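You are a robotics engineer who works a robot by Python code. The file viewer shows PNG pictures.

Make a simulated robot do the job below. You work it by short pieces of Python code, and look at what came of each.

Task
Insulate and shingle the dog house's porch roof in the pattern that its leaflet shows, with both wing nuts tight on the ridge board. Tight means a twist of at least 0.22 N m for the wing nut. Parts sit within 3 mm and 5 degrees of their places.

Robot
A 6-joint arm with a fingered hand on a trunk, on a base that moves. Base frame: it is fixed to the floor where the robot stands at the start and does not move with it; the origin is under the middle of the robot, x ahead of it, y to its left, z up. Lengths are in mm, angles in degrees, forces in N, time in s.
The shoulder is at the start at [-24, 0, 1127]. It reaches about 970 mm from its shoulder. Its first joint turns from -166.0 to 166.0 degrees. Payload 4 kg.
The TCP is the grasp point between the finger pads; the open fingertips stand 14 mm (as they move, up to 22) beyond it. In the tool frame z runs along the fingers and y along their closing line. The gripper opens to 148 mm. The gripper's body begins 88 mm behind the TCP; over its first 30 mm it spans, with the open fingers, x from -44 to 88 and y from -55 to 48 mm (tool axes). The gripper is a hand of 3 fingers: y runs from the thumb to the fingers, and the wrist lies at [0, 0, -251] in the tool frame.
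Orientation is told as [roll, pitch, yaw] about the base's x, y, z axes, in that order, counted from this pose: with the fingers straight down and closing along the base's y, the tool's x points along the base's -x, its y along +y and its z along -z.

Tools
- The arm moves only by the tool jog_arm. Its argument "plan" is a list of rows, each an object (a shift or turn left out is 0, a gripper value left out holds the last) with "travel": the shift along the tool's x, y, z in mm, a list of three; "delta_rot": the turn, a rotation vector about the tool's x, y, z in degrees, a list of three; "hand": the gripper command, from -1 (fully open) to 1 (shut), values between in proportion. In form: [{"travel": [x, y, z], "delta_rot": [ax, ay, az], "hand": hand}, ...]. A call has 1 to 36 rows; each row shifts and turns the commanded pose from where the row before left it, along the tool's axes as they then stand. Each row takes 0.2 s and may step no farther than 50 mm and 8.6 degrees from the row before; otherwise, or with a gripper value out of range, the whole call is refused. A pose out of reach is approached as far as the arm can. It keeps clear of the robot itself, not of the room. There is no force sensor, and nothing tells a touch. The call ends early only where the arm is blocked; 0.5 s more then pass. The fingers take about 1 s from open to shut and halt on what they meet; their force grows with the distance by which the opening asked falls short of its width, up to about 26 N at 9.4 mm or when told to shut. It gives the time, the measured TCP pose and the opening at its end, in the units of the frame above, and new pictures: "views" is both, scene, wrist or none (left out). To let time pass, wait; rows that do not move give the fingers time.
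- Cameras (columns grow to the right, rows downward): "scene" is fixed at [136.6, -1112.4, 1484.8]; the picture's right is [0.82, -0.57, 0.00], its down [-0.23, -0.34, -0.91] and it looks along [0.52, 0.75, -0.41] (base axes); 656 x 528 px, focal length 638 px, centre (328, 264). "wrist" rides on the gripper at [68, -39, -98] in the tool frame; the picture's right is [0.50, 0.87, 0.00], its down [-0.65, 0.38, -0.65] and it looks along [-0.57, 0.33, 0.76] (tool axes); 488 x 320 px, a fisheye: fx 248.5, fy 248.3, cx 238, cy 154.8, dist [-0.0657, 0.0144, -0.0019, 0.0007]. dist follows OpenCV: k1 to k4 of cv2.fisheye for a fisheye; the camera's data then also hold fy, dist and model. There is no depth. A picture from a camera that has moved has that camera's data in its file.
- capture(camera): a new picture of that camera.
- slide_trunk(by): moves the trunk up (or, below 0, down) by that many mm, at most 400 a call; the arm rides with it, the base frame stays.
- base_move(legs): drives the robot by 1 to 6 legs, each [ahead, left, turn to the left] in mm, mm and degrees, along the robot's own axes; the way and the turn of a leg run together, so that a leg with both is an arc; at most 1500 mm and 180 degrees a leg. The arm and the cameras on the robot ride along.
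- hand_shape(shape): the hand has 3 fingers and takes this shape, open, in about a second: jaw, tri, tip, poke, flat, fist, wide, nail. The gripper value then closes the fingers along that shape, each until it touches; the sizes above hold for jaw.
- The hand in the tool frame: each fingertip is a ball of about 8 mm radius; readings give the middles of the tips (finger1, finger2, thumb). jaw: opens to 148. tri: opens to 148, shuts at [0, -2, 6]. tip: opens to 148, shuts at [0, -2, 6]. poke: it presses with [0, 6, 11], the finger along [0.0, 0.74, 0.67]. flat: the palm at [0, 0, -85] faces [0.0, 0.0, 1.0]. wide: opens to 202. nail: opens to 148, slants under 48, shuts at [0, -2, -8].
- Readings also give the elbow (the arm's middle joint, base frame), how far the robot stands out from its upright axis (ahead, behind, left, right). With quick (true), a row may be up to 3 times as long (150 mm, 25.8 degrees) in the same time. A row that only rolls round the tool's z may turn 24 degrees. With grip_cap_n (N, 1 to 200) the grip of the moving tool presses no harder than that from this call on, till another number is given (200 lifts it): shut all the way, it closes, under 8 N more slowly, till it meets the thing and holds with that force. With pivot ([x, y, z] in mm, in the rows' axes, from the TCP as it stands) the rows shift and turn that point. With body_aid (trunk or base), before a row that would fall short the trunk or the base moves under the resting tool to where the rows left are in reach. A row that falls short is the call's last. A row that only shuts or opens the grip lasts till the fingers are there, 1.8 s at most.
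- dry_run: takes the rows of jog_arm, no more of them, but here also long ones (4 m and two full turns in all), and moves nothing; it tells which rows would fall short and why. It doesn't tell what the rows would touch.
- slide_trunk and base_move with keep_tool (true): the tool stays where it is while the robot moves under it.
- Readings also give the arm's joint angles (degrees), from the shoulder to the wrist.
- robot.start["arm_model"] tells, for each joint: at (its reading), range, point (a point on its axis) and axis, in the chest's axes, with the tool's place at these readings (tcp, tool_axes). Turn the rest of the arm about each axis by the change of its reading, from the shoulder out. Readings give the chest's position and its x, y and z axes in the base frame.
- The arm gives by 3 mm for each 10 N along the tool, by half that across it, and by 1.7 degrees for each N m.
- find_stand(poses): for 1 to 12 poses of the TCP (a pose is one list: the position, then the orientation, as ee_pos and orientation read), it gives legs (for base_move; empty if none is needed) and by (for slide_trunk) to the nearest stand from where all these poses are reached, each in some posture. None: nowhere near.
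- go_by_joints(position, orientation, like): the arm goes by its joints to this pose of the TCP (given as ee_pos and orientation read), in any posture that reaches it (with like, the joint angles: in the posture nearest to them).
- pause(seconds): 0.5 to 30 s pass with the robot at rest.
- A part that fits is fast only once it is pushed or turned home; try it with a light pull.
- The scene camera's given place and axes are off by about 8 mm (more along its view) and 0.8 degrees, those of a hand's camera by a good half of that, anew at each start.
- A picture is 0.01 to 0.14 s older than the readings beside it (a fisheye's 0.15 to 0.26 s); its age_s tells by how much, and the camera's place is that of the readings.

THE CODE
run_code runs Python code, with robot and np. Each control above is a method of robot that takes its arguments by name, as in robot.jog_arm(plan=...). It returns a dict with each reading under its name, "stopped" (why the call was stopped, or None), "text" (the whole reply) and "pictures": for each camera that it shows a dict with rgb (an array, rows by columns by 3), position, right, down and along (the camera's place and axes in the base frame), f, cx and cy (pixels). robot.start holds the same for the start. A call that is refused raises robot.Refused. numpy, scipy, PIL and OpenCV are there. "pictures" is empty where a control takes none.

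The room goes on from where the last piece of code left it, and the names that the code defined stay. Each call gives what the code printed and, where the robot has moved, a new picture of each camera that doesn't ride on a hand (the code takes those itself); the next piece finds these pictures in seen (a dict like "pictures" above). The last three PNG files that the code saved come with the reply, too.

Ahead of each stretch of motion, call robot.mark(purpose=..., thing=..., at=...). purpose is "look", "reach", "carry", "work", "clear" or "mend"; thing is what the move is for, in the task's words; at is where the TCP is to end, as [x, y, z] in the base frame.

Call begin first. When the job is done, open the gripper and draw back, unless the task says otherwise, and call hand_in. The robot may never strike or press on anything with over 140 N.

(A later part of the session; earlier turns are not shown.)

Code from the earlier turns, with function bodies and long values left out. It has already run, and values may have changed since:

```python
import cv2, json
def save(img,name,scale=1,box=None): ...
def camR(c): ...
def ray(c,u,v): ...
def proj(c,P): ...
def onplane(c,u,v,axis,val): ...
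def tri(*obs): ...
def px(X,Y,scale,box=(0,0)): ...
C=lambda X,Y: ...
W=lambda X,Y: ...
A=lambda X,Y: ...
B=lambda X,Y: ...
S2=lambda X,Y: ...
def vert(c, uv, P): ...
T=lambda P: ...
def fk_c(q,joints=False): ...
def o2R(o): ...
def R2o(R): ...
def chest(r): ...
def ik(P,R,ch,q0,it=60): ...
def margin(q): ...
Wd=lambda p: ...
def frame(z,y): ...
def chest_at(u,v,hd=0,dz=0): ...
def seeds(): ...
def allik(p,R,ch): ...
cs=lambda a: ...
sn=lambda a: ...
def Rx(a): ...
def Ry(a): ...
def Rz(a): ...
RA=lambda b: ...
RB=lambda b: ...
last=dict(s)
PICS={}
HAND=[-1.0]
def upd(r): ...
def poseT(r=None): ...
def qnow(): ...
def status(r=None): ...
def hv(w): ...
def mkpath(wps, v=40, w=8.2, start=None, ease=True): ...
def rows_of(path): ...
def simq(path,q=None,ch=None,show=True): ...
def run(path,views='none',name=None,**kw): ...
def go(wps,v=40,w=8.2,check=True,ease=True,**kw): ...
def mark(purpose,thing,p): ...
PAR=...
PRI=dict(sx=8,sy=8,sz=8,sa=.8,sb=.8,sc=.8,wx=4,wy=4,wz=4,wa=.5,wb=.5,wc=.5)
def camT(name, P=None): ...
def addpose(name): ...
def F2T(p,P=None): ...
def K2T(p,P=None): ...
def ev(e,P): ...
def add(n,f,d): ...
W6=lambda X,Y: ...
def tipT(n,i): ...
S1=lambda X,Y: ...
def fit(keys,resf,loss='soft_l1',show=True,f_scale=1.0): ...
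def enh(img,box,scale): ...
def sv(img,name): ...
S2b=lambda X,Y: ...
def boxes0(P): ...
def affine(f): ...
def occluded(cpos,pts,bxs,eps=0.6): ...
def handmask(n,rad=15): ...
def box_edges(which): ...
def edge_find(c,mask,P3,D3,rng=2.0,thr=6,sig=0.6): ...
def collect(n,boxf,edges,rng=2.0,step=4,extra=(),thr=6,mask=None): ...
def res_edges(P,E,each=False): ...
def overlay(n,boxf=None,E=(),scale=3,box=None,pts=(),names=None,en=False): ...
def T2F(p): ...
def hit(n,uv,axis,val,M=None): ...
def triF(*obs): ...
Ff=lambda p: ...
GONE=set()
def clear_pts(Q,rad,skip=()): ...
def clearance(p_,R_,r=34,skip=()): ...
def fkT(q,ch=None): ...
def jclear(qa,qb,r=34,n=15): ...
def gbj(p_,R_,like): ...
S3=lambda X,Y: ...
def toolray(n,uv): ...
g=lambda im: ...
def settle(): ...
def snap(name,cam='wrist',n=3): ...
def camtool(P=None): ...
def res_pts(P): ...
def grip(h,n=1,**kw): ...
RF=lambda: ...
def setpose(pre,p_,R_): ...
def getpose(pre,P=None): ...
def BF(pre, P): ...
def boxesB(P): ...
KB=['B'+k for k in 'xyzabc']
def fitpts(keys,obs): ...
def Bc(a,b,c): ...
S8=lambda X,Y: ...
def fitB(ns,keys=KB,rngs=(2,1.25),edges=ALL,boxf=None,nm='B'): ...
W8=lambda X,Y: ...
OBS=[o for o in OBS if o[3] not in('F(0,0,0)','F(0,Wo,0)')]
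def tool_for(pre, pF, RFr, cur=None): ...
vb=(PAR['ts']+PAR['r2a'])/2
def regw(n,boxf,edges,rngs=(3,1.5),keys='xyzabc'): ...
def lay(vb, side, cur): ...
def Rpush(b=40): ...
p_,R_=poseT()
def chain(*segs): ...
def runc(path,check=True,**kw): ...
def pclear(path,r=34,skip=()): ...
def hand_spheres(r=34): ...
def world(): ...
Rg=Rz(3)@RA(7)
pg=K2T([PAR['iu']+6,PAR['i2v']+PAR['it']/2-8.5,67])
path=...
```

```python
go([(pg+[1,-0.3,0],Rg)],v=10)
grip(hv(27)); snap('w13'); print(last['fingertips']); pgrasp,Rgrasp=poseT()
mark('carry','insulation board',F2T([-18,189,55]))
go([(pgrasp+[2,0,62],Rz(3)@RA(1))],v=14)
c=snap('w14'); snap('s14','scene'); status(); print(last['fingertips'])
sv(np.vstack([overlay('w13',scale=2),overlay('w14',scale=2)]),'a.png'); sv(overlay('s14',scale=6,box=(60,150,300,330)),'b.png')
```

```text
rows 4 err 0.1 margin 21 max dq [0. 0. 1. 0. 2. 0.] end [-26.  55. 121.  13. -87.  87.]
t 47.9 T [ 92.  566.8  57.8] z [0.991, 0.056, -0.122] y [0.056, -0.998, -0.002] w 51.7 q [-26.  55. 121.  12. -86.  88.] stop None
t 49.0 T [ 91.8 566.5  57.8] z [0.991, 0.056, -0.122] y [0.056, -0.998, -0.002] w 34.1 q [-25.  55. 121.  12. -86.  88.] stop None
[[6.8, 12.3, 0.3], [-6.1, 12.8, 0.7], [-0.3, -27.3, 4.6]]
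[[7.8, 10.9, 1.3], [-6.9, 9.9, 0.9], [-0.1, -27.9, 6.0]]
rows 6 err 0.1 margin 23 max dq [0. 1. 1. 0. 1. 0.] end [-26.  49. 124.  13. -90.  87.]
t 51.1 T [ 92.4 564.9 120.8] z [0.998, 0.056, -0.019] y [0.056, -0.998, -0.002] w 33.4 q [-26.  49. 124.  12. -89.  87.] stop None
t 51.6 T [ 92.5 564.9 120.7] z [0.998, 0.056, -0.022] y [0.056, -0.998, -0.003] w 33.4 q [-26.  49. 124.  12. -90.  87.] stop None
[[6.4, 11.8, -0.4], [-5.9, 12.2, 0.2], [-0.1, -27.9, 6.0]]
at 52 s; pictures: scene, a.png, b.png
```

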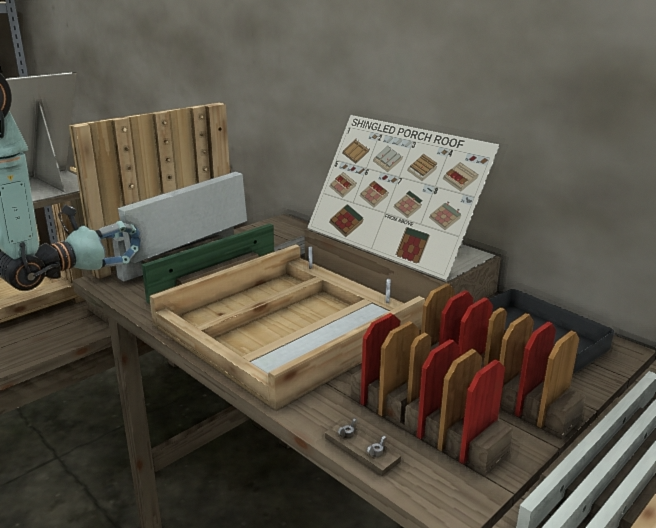

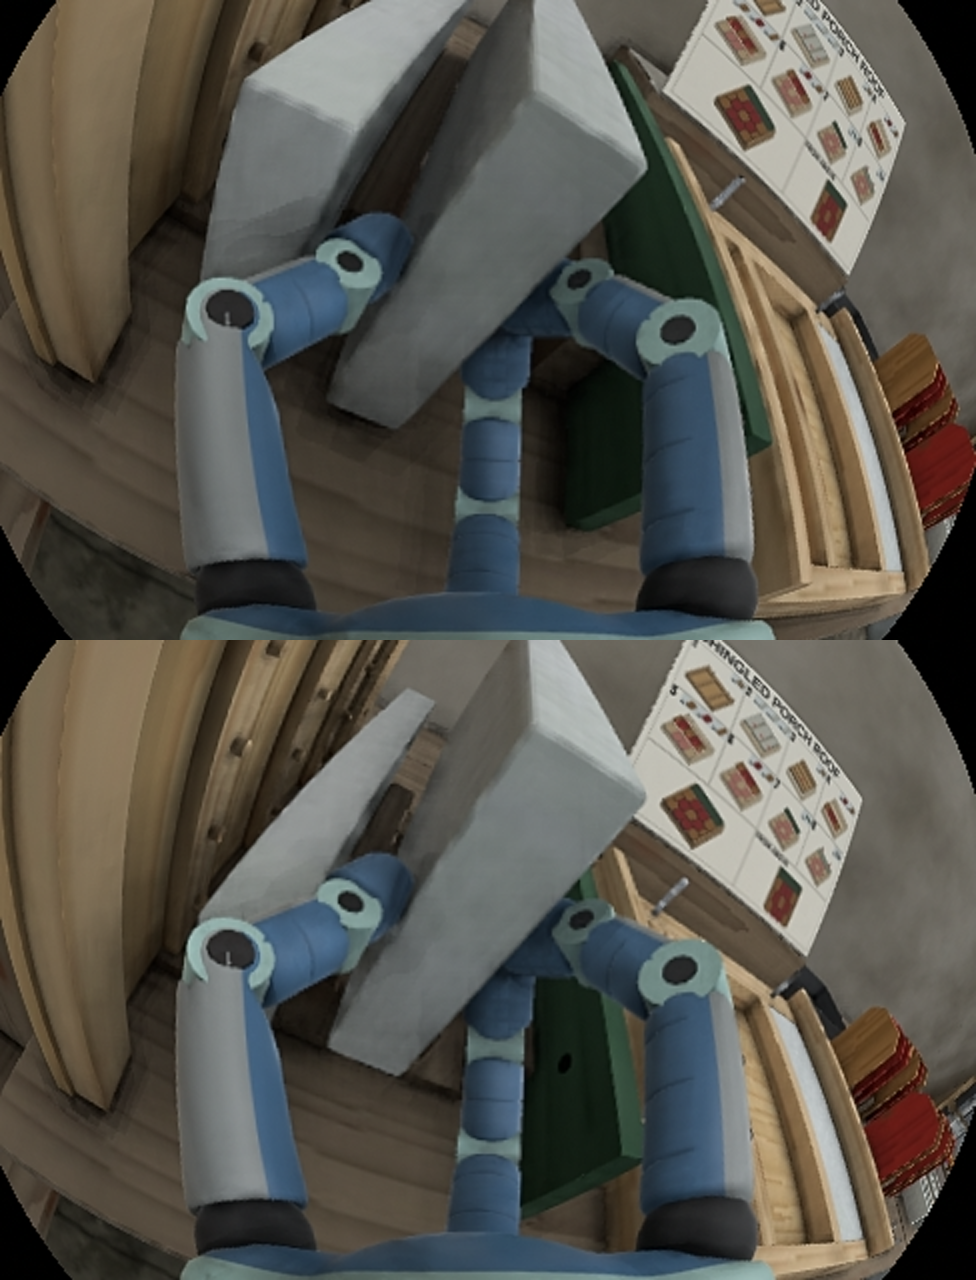

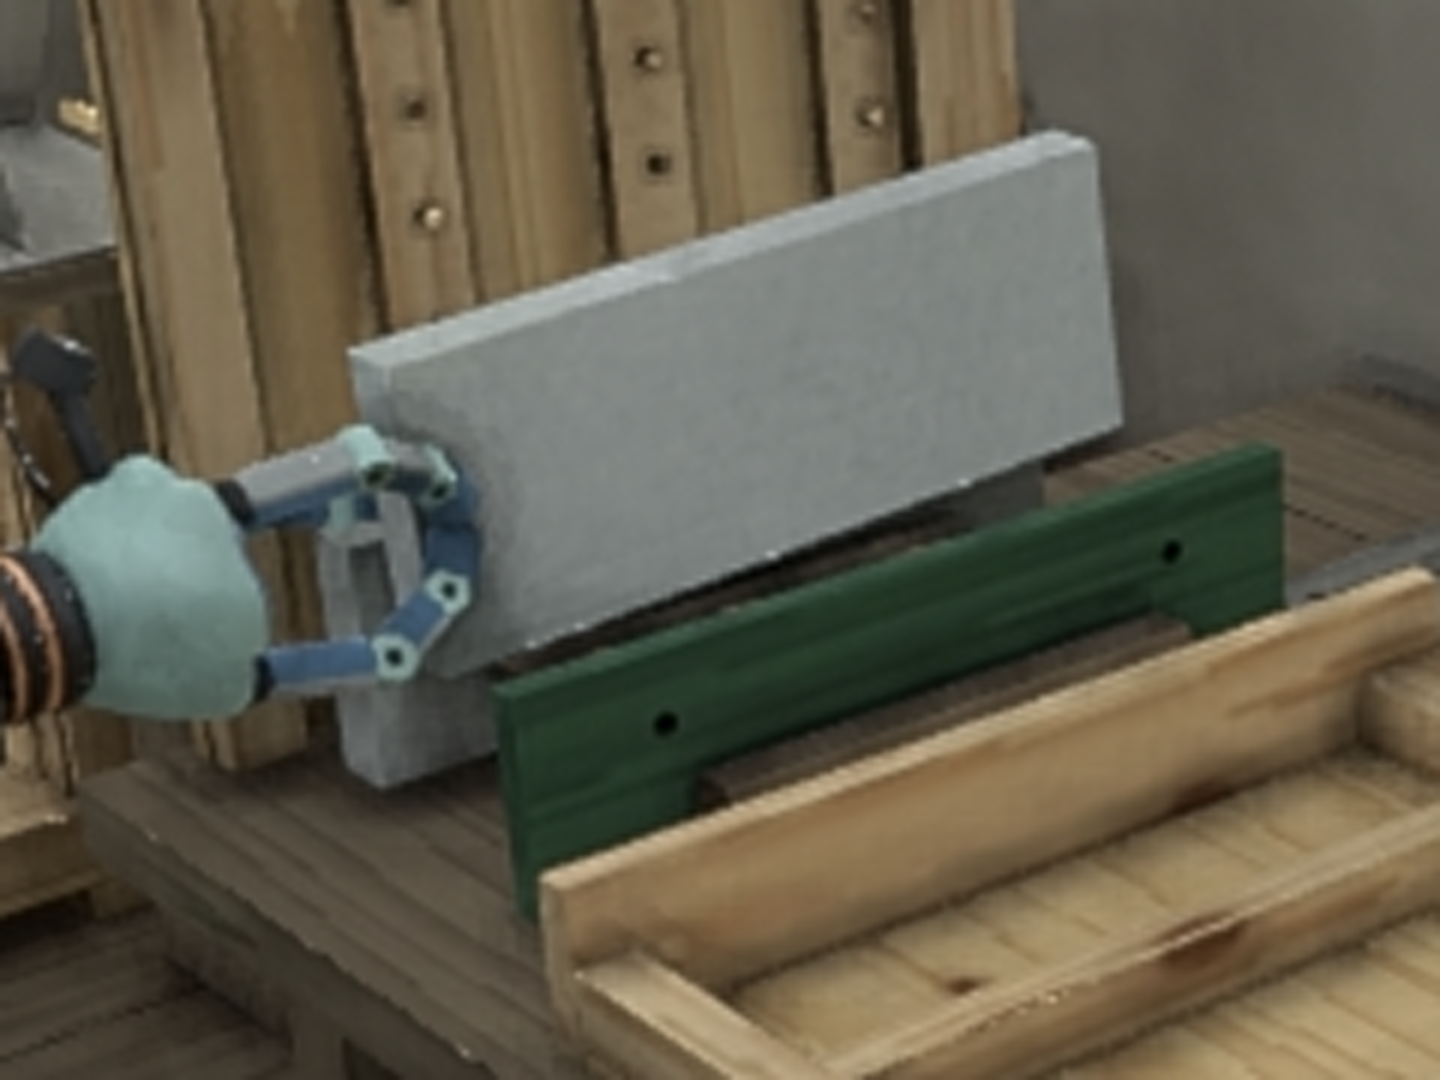

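```python
RK=Rz(PAR['yaw']+PAR['ryaw']); Rflat=Rz(3.5)@Rx(-90)@RK.T@Rgrasp
GONE.add('ins2'); vb=(PAR['r2b']+PAR['r1a'])/2
p_,R_=poseT(); hov=F2T([-15,vb+1,90])
go([(p_+[-5,-45,52],Rx(-8)@R_),(np.array([50,410,175.]),Rx(-42)@R_),(F2T([-8,260,130]),RF()@Rx(12)@Rflat),(hov,RF()@Ry(0.5)@Rflat)],v=36,w=7)
c=snap('w15'); snap('s15','scene'); status(); print(last['fingertips'])
PAR['Bw']=PAR['i2h']; setpose('B',[-27,vb,66],Ry(1)); addpose('w15')
for x in 'xyzabc': PAR['w15_'+x]=PAR['w8_'+x]
sv(overlay('w15',boxesB,scale=3),'a.png'); sv(overlay('s15',boxesB,scale=4,box=(130,200,450,440)),'b.png')
```

```text
rows 16 err 0.0 margin 8 max dq [4. 5. 4. 4. 2. 7.] end [ 29.  54. 123. -35. -91.   1.]
t 55.4 T [ 11.2 187.9  80.5] z [0.994, -0.083, -0.065] y [0.065, 0.007, 0.998] w 33.4 q [ 29.  54. 123. -34. -92.   0.] stop None
t 55.9 T [ 11.2 188.   80.6] z [0.995, -0.082, -0.065] y [0.065, 0.005, 0.998] w 33.4 q [ 29.  54. 124. -34. -92.   0.] stop None
[[6.4, 11.8, -0.4], [-5.9, 12.2, 0.2], [-0.1, -27.9, 6.0]]
at 56 s; pictures: scene, a.png, b.png
```

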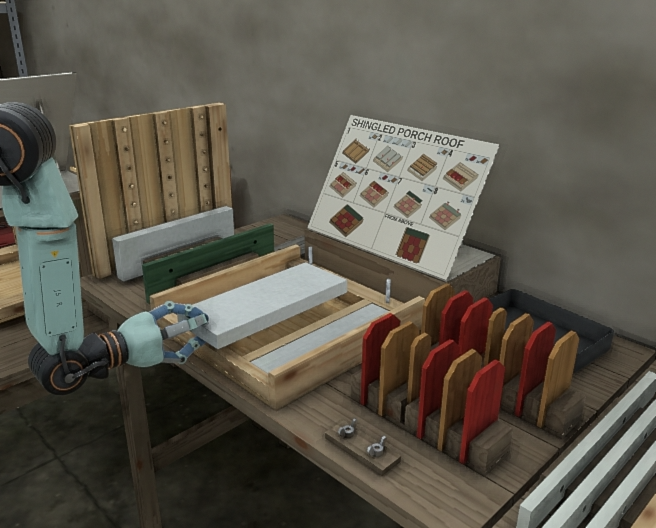

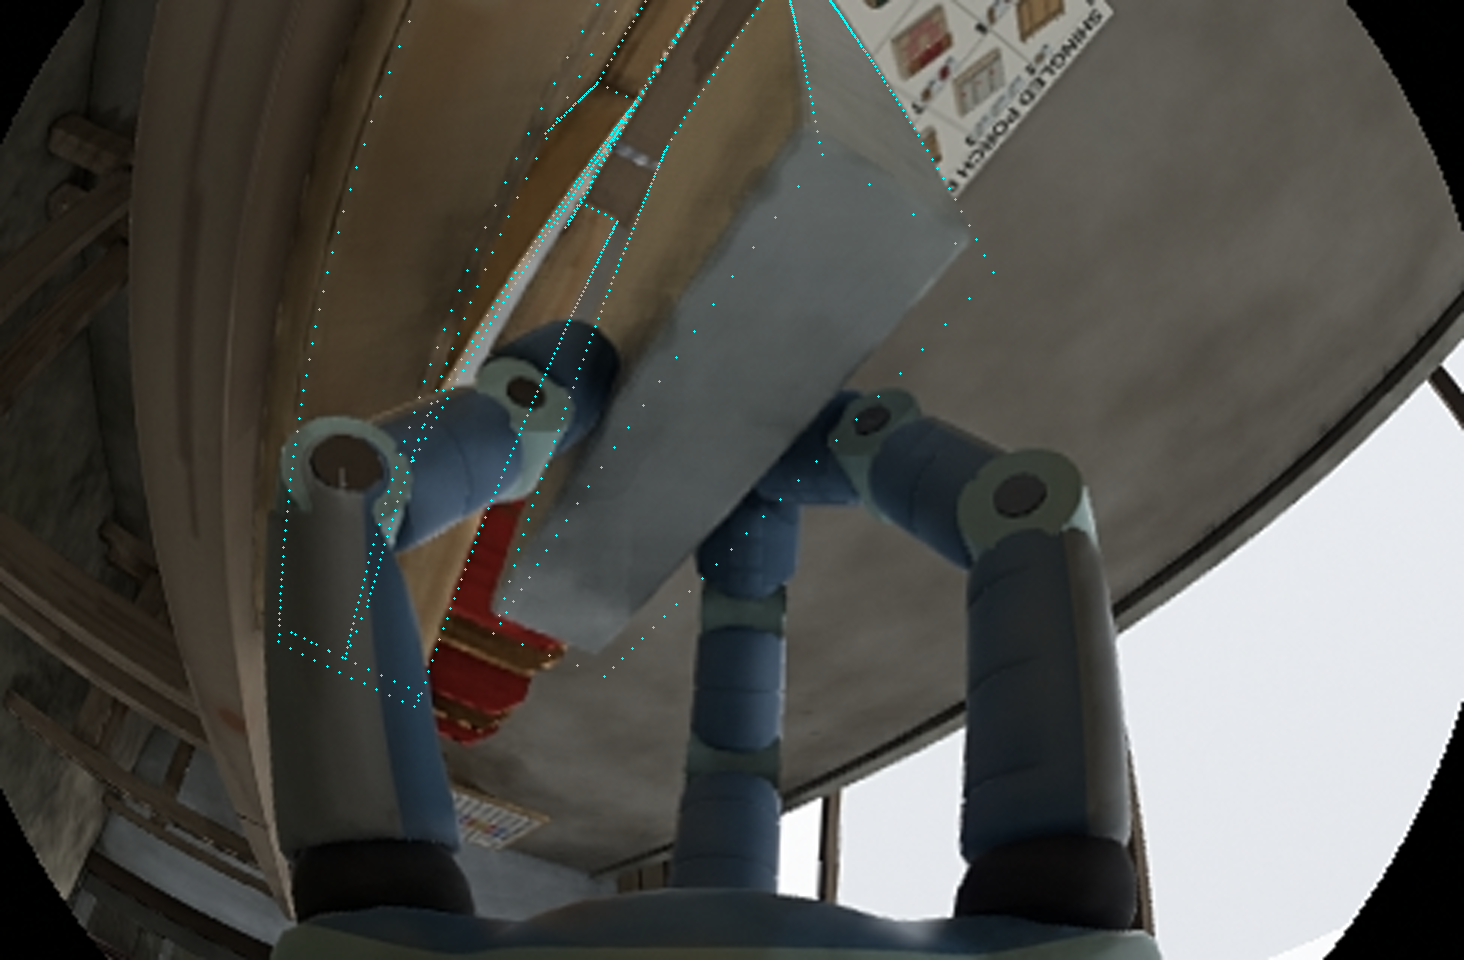

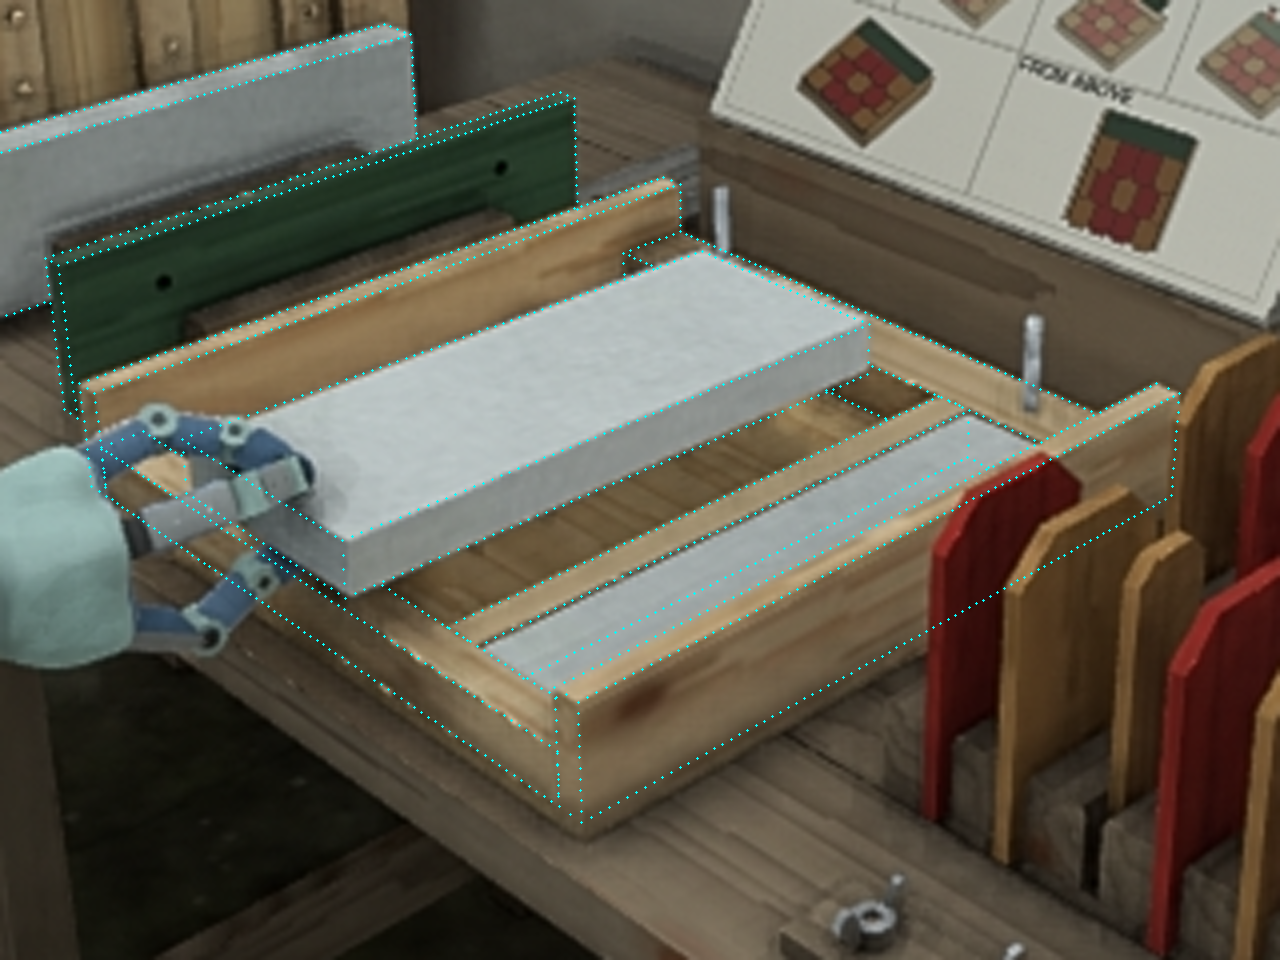

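```python
for x in 'xyz': PRI['w15_'+x]=3
regw('w15',boxesB,dict(railF='v01 v11',sideR='u11 h11',raf2='u11',railB='v01'),keys='xyzabc')
fitpts(KB,[('s15',Bc(0,-1,0),S8(352,596)),('s15',Bc(0,-1,1),S8(348,542)),('s15',Bc(1,-1,1),S8(868,318)),('s15',Bc(1,1,1),S8(706,250)),('w15',Bc(0,1,0),W(802,122)),('w15',Bc(0,1,1),W(971,240)),('w15',Bc(0,-1,0),W(490,610)),('w15',Bc(0,-1,1),W(592,654))])
E=fitB(['s15','w15'],KB+['Bw'],rngs=(2,1.25))
print('near',T2F(Bc(0,0,0)(PAR)),'far',T2F(Bc(1,0,0)(PAR)),vb,T2F(poseT()[0]))
sv(overlay('w15',boxesB,scale=3),'a.png')
```

```text
w15 {'x': -2.01, 'y': -0.02, 'z': -2.73, 'a': -0.29, 'b': 0.11, 'c': -0.04} [('railF', 'v01', 13, 0.08), ('railF', 'v11', 13, -0.11), ('sideR', 'u11', 16, 0.21), ('sideR', 'h11', 3, 0.0), ('raf2', 'u11', 28, 0.06), ('railB', 'v01', 21, -0.39)]
Bx=-24.21±0.40 By=189.16±0.27 Bz=63.85±0.29 Ba=-0.49±0.21 Bb=0.39±0.23 Bc=0.05±0.21
Bx=-24.85±0.14 By=189.20±0.16 Bz=63.82±0.07 Ba=-0.55±0.07 Bb=0.72±0.04 Bc=0.44±0.06 Bw=127.98±0.24
[('s15', 'u00', 47, 0.45), ('s15', 'u01', 47, 0.13), ('s15', 'u11', 41, 0.2), ('s15', 'v00', 6, -0.36), ('s15', 'v01', 5, -0.33), ('s15', 'v11', 9, -0.93), ('s15', 'h00', 3, 0.26), ('s15', 'h10', 4, 0.12), ('w15', 'u00', 22, 0.24), ('w15', 'u10', 4, -0.52), ('w15', 'u11', 20, 0.26), ('w15', 'v00', 16, -0.04), ('w15', 'v01', 41, 0.24), ('w15', 'v10', 17, 0.51), ('w15', 'h00', 9, -0.49), ('w15', 'h01', 2, 0.38)]
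near [-24.9 189.2  63.8] far [303.8 191.7  59.7] 189.20766878824966 [-15.8 190.4  88.4]
at 56 s; pictures: a.png
```

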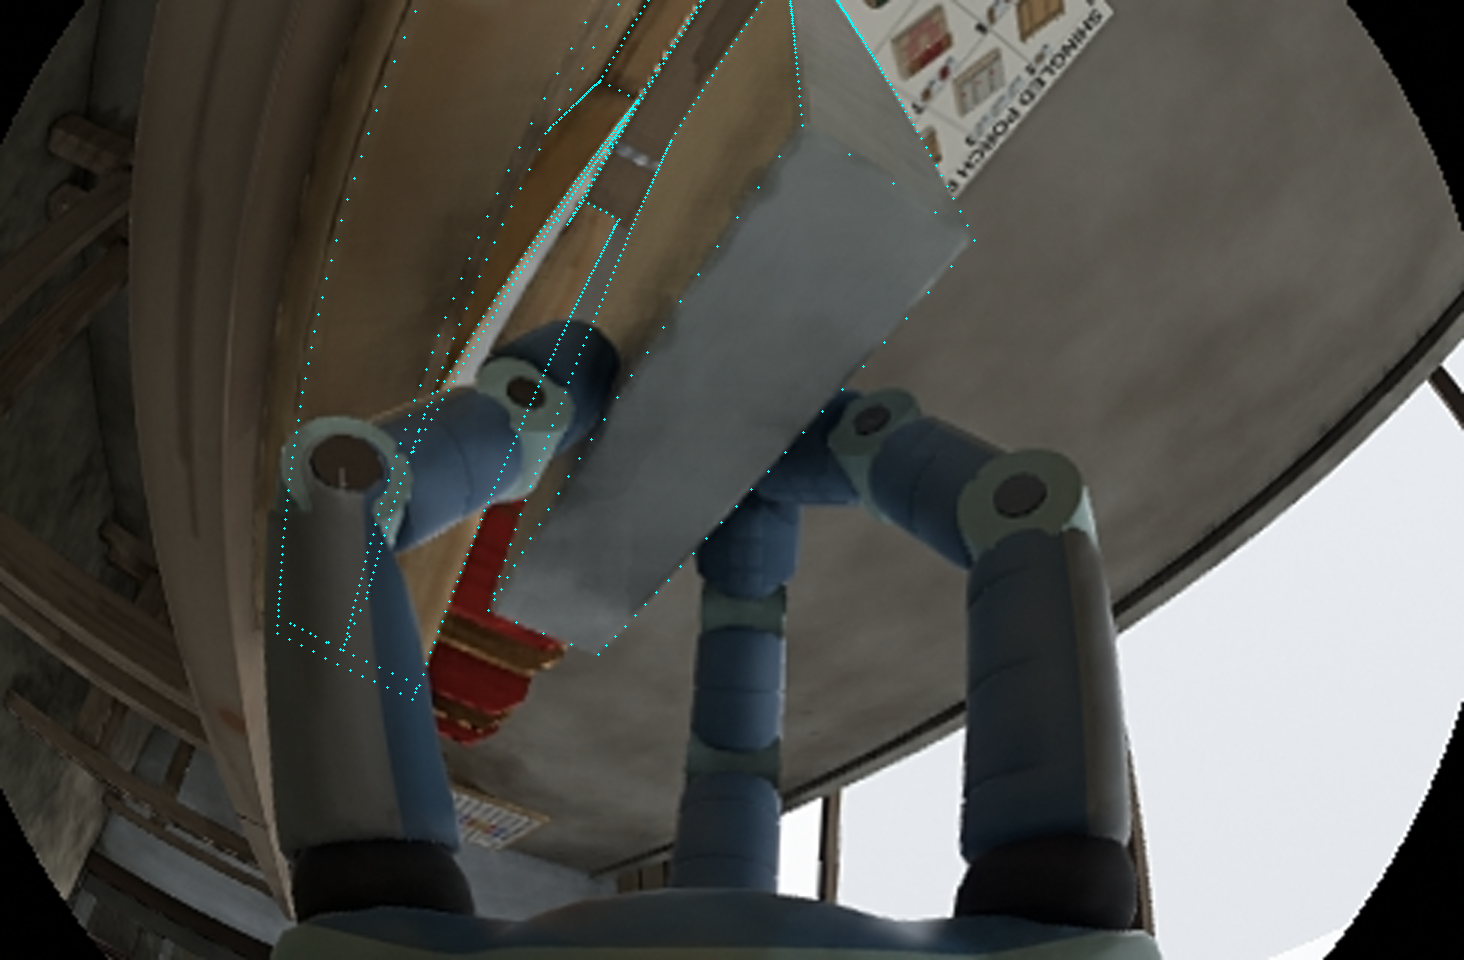

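```python
cur=poseT()
def lay2(vb,cur):
    L=[([-27,vb+0.5,52],Rz(0.45)@Ry(2.5)@Rx(3.5)),([-27,vb+0.5,48],Rz(0.45)@Ry(3.5)@Rx(4)),([-27,vb,47],Rz(-0.55)@Ry(3.5)@Rx(4)),([-27,vb,40],Rz(-0.4)@Ry(5.3)@Rx(2)),([-27,vb,33.5],Rz(-0.1)@Ry(6.2))]
    return [tool_for('B',p_,R_,cur) for p_,R_ in L]
go(lay2(vb,cur),v=8,w=1.0)
snap('s16','scene'); status(); print(last['fingertips'])
setpose('B',[-27,vb,34.3],Ry(6.2))
sv(overlay('s16',boxesB,scale=4,box=(130,200,450,440),names=['B']),'b.png')
```

```text
rows 13 err 0.0 margin 23 max dq [0. 0. 0. 1. 1. 1.] end [ 28.  55. 123. -33. -86.   0.]
t 58.7 T [ 12.  187.1  51.2] z [0.984, -0.091, -0.155] y [0.154, -0.016, 0.988] w 33.4 q [ 28.  55. 123. -33. -86.   1.] stop None
t 59.2 T [ 11.9 187.   51.2] z [0.984, -0.091, -0.155] y [0.154, -0.016, 0.988] w 33.4 q [ 28.  55. 123. -33. -86.   1.] stop None
[[6.4, 11.8, -0.4], [-5.9, 12.2, 0.2], [-0.1, -27.9, 6.0]]
at 59 s; pictures: scene, b.png
```

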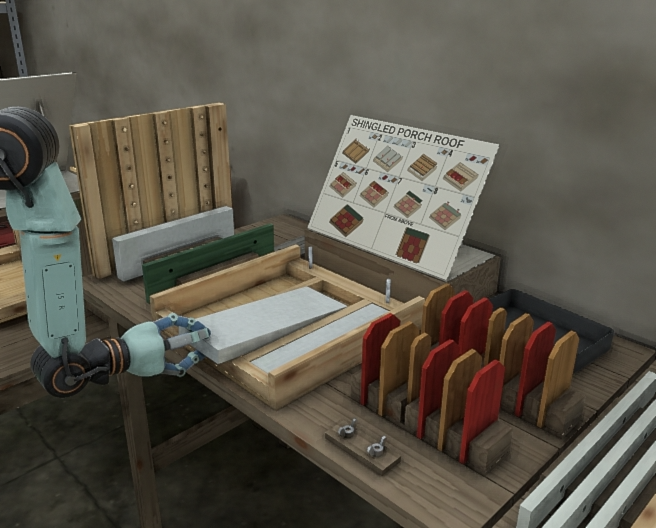

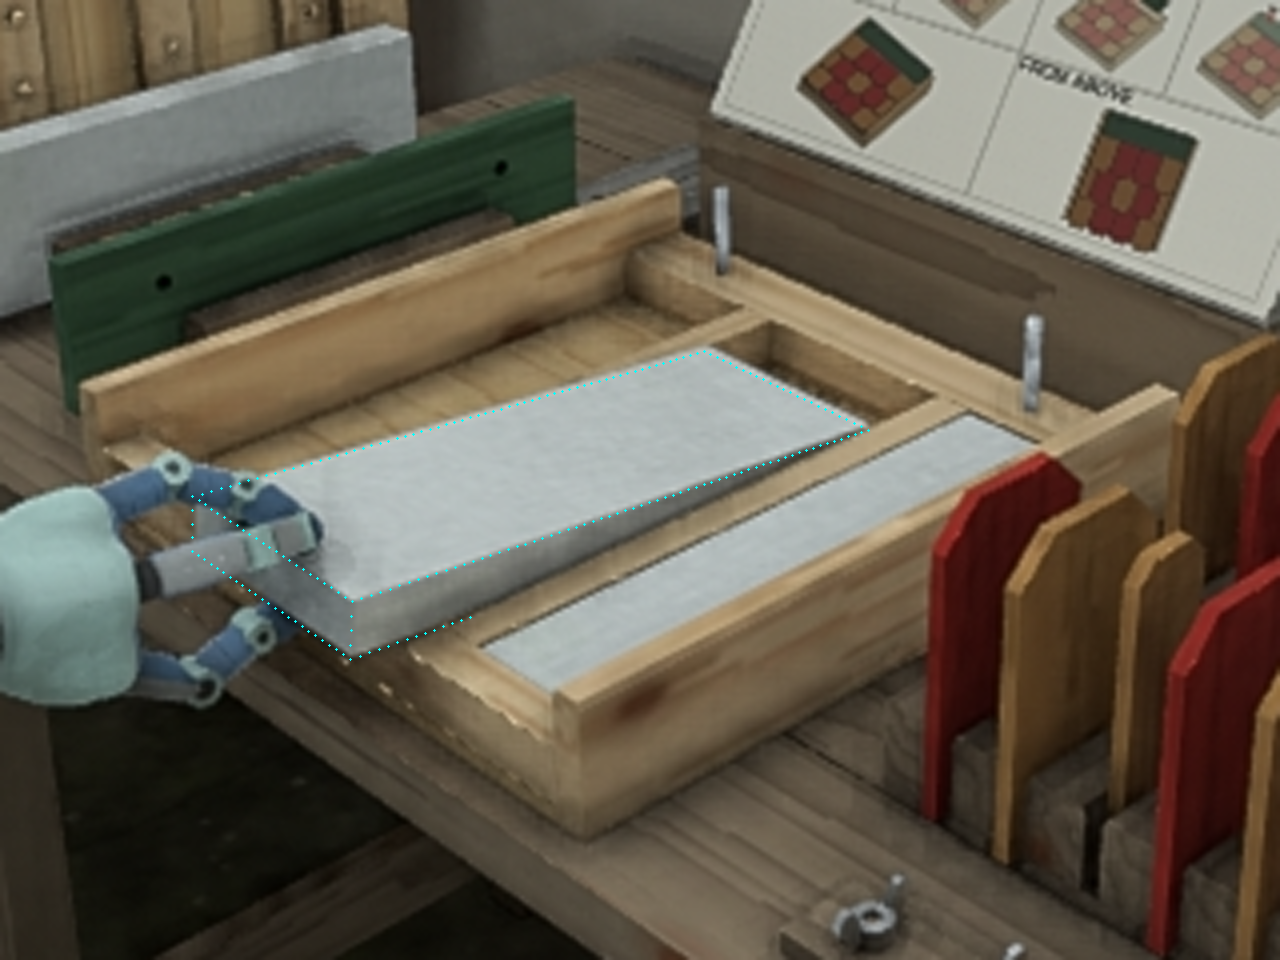

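```python
def release_push(vb):
    p_,R_=poseT()
    mark('clear','insulation board',p_+[-32,0,0])
    grip(hv(56))
    mark('work','insulation board',F2T([15,vb,57]))
    runc(chain(([(p_+[-34,0,1],R_)],17,8),([(F2T([-56,vb,58]),Rpush(24),hv(20)),(F2T([-50,vb,57]),Rpush(),1.0)],20,6),([(F2T([5,vb,56.5]),Rpush())],9,8),([(F2T([15,vb,56.5]),Rpush())],2,8)))
release_push(vb)
snap('s17','scene'); setpose('B',[26,vb,-1.3],np.eye(3)); sv(overlay('s17',boxesB,scale=4,box=(130,200,450,440),names=['B']),'b.png')
```

```text
t 60.5 T [ 11.9 187.   51.2] z [0.984, -0.091, -0.155] y [0.154, -0.016, 0.988] w 55.7 q [ 28.  55. 123. -33. -86.   1.] stop None
[[31.6, 18.4, 6.0], [-31.1, 19.0, 6.1], [0.3, -35.8, 5.7]]
rows 20 err 0.1 margin 19 max dq [2. 3. 2. 3. 8. 5.] end [ 25.  39. 116. -48. -38.  21.]
t 64.8 T [ 40.7 187.7  48.9] z [0.766, -0.011, -0.643] y [0.643, -0.0, 0.766] w 0.1 q [ 25.  39. 116. -48. -38.  20.] stop None
at 65 s; pictures: scene, b.png
```

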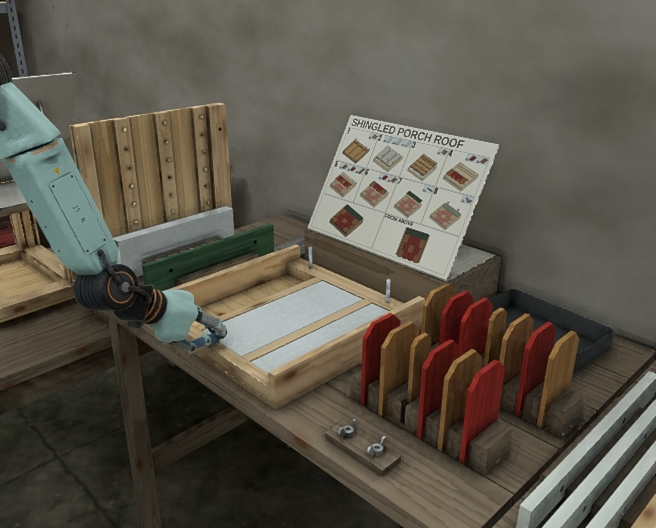

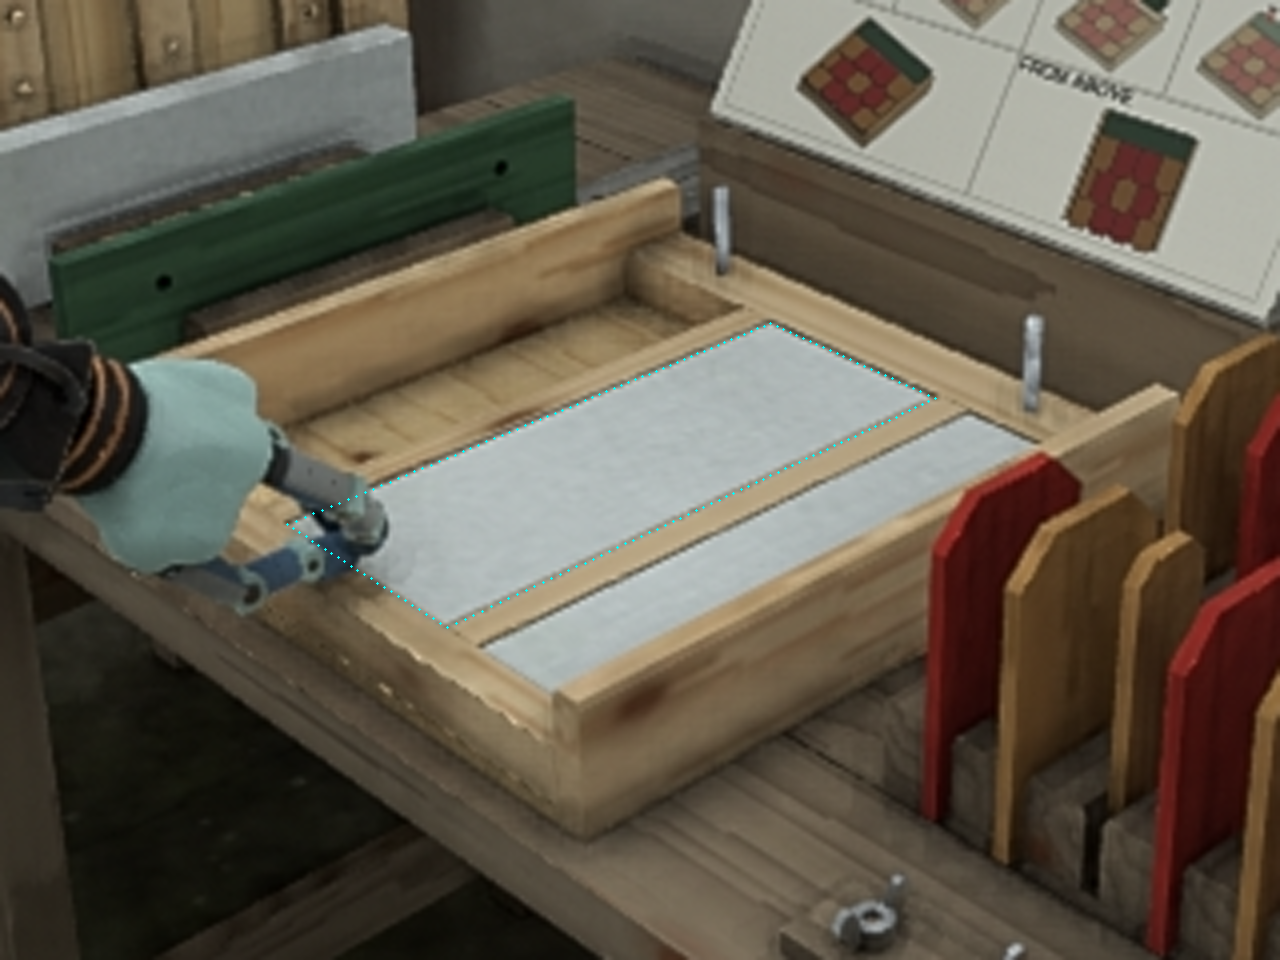

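```python
sv(np.hstack([enh(PICS['w12']['rgb'],(10,0,150,180),6),enh(PICS['w14']['rgb'],(0,0,140,180),6)]),'a.png')
sv(np.hstack([enh(PICS['w2']['rgb'],(300,30,480,320),4),enh(PICS['w1']['rgb'],(370,130,488,320),6)[:1140].repeat(1,0)[:1160] if False else cv2.resize(enh(PICS['w1']['rgb'],(370,130,488,320),6),(720,1160))]),'b.png')
sv(enh(PICS['s17']['rgb'],(60,95,240,290),7),'c.png')
```

```text
at 65 s; pictures: a.png, b.png, c.png
```

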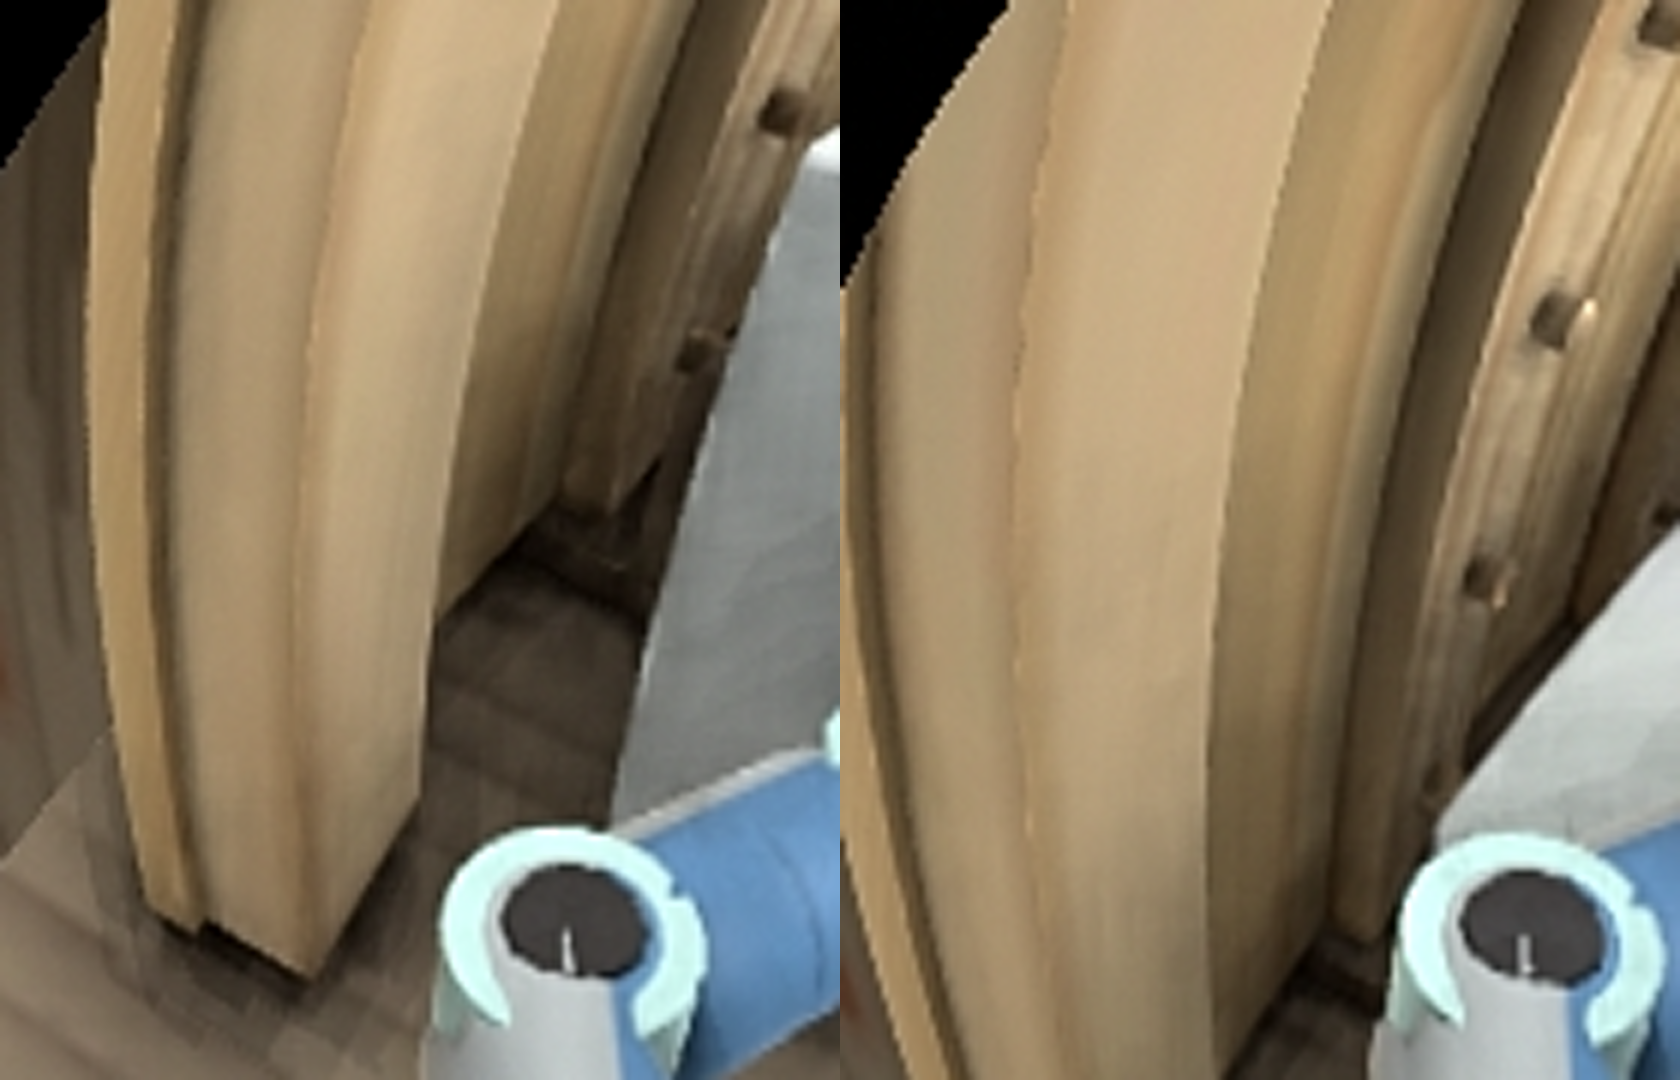

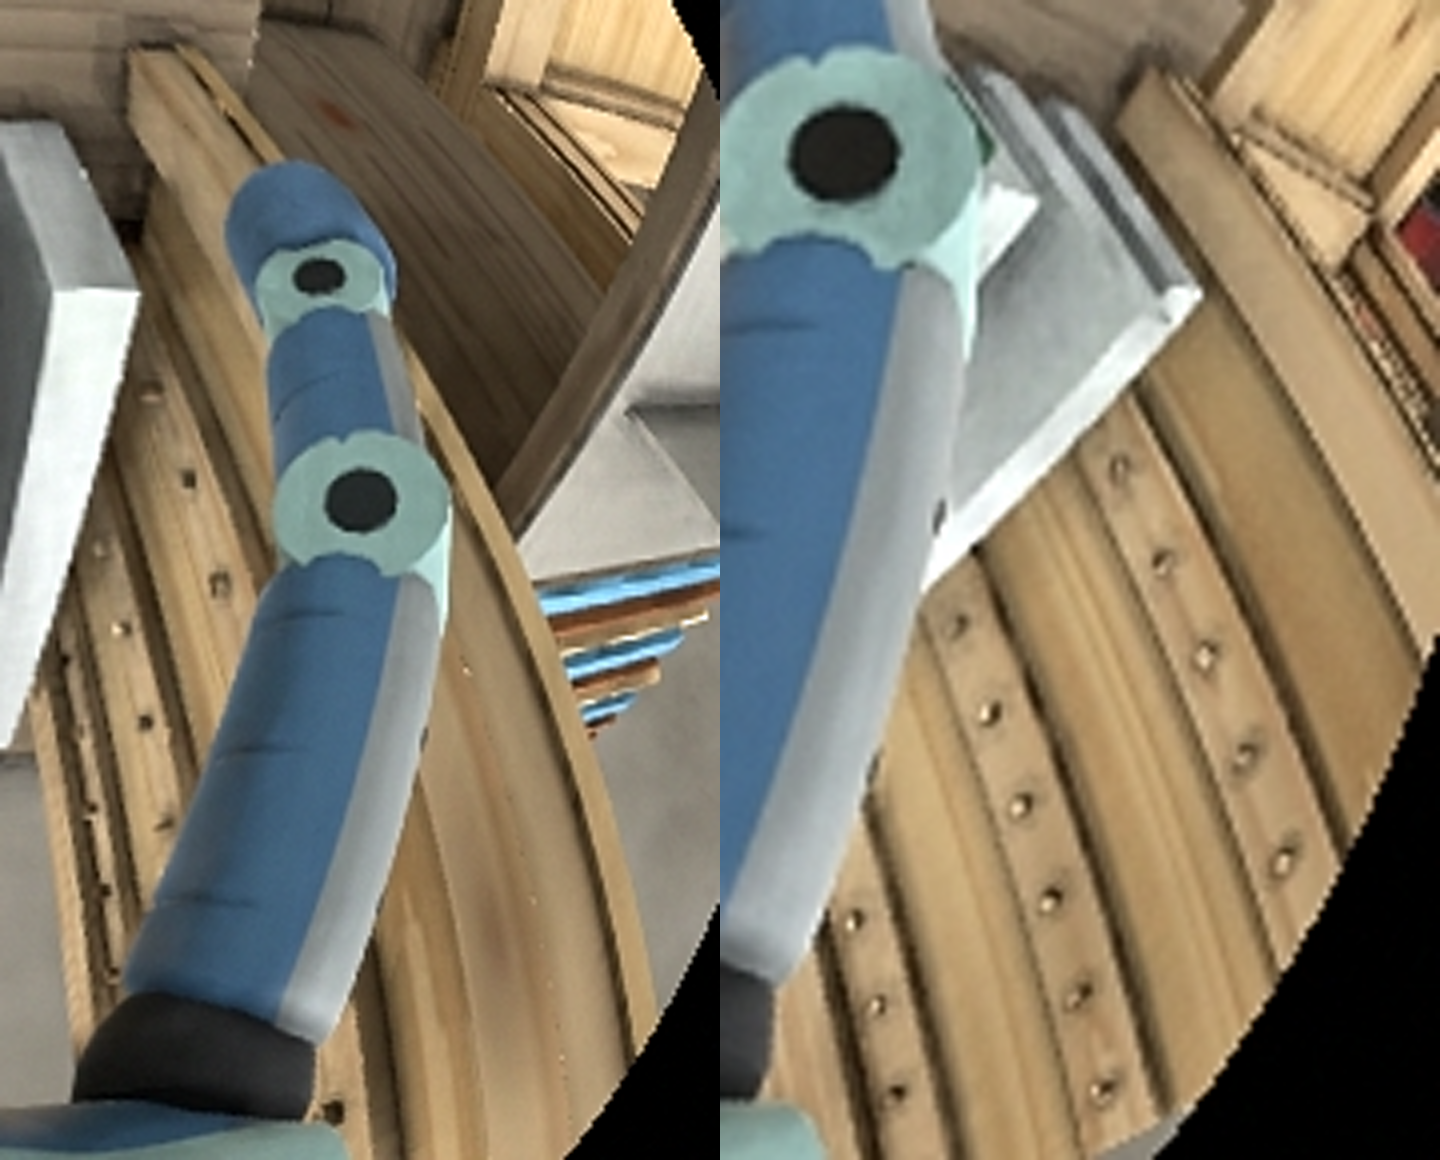

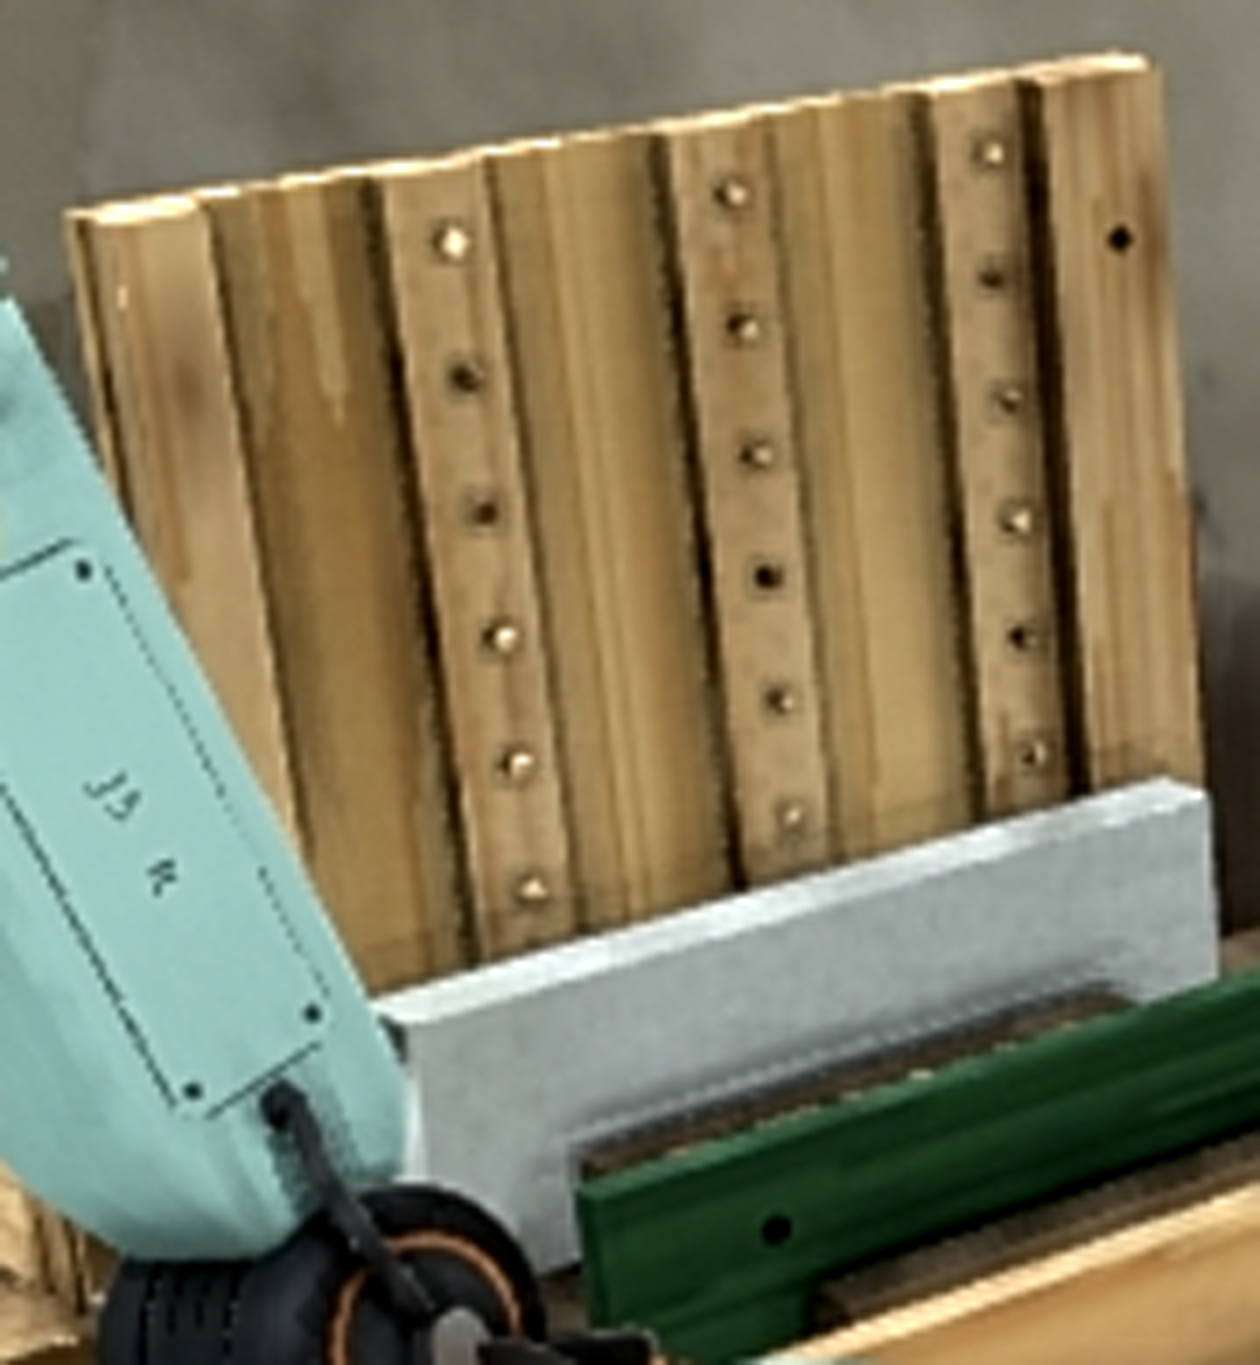

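```python
PAR.update(DL=400,DW=365,Dt=9,e0=4,e1=40,eh=28,b1=115,bp=104,bw=35,bh=21,k0=350,k1=400,kh=28,pp=45.5,ph=28,hu=378,hv=120)
setpose('D',[12,700,0],Rz(0.8)@Rx(90))
def deckboxes(P):
    f=BF('D',P); g=P; b={'sheet':(f,(0,0,0),(g['DL'],g['DW'],g['Dt'])),'eave':(f,(g['e0'],0,g['Dt']),(g['e1'],g['DW'],g['eh'])),'kb':(f,(g['k0'],0,g['Dt']),(g['k1'],g['DW'],g['kh']))}
    for i in range(3): c=g['b1']+i*g['bp']; b['bat%d'%i]=(f,(c-g['bw']/2,0,g['Dt']),(c+g['bw']/2,g['DW'],g['bh']))
    return b
def boxesD(P): b=boxes0(P); b.update(deckboxes(P)); return b
def ev(e,P): return eval(e,{'F':lambda *a:F2T(a,P),'K':lambda *a:K2T(a,P),'D':lambda *a:BF('D',P)(a),'np':np},P)
n0=len(OBS)
Z12=lambda X,Y:px(X,Y,6,(10,0)); Z17=lambda X,Y:px(X,Y,7,(60,95))
add('w12',Z12,{'D(0,0,0)':(150,908),'D(0,0,Dt)':(198,935),'D(e0,0,Dt)':(213,920),'D(e0,0,eh)':(310,982),'D(e1,0,eh)':(420,795),'D(b1-bw/2,0,Dt)':(565,500),'D(b1-bw/2,0,bh)':(612,512)})
add('s0',Z17,{'D(0,DW,0)':(66,212),'D(e0,DW,eh)':(100,226),'D(e1,DW,eh)':(205,215),'D(b1-bw/2,DW,bh)':(385,185),'D(b1+bw/2,DW,bh)':(488,168),'D(b1+bp-bw/2,DW,bh)':(665,140),'D(b1+bp+bw/2,DW,bh)':(765,125),'D(b1+2*bp-bw/2,DW,bh)':(932,100),'D(b1+2*bp+bw/2,DW,bh)':(1020,88),'D(k0,DW,kh)':(1045,84),'D(k1,DW,kh)':(1158,68),'D(hu,DW/2+hv,kh)':(1120,238)})
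pg_=[[(453,241),(470,379),(487,513),(503,638),(518,763),(534,890)],[(735,192),(748,326),(761,454),(770,577),(782,700),(793,818)],[(991,151),(997,277),(1010,400),(1018,520),(1026,637),(1036,752)]]
for i in range(3): add('s0',Z17,{f'D(b1+{i}*bp,DW/2+{3.5-j}*pp,ph)':pg_[i][j] for j in range(6)})
add('s0',A,{'D(e0,0,eh)':(243,1132)}); add('w2',W,{'D(e0,0,eh)':(997,128)}); add('w3',W,{'D(e0,0,eh)':(153,273),'D(e1,0,eh)':(209,205)})
DK=['DL','DW','Dt','e0','e1','eh','b1','bp','bw','bh','k0','k1','kh','pp','ph','hu','hv']+['D'+k for k in 'xyzabc']
for x in 'xyz': PRI['w12_'+x]=1.
def res_deckprior(P): return np.array([(P['DL']-P['k1'])/1,(P['kh']-P['eh'])/3,(P['ph']-P['bh']-7)/3,(P['Da']-90)/1.,P['Db']/.3,(P['Dc']-.8)/.5])
fit(DK+['w12_'+x for x in 'xyzabc'],lambda P:np.r_[res_pts(P),res_deckprior(P)])
sv(np.hstack([overlay('w12',boxesD,scale=5,box=(10,0,150,180),en=True),overlay('w14',deckboxes,scale=5,box=(0,0,140,180),en=True)]),'a.png')
pegs=lambda P=None:[BF('D',P or PAR)([PAR['b1']+i*PAR['bp'],PAR['DW']/2+(j-3.5)*PAR['pp'],PAR['ph']]) for i in range(3) for j in range(8)]
sv(np.hstack([overlay('w2',deckboxes,scale=4,box=(300,30,480,320),en=True,pts=pegs())[:1140],overlay('w1',deckboxes,scale=6,box=(370,130,488,320),en=True,pts=pegs())]),'b.png')
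```

```text
DL=404.29±3.57 DW=358.57±1.26 Dt=8.73±0.66 e0=2.60±0.56 e1=34.14±0.85 eh=24.26±1.00 b1=117.56±1.07 bp=105.72±0.64 bw=37.70±1.19 bh=18.23±0.95 k0=354.01±3.11 k1=404.29±3.43 kh=24.59±2.77 pp=45.23±0.19 ph=23.47±1.45 hu=382.53±3.24 hv=119.75±1.57 Dx=10.69±1.12 Dy=693.76±1.75 Dz=2.09±1.68 Da=89.79±0.41 Db=0.08±0.16 Dc=1.13±0.36
at 65 s; pictures: a.png, b.png
```

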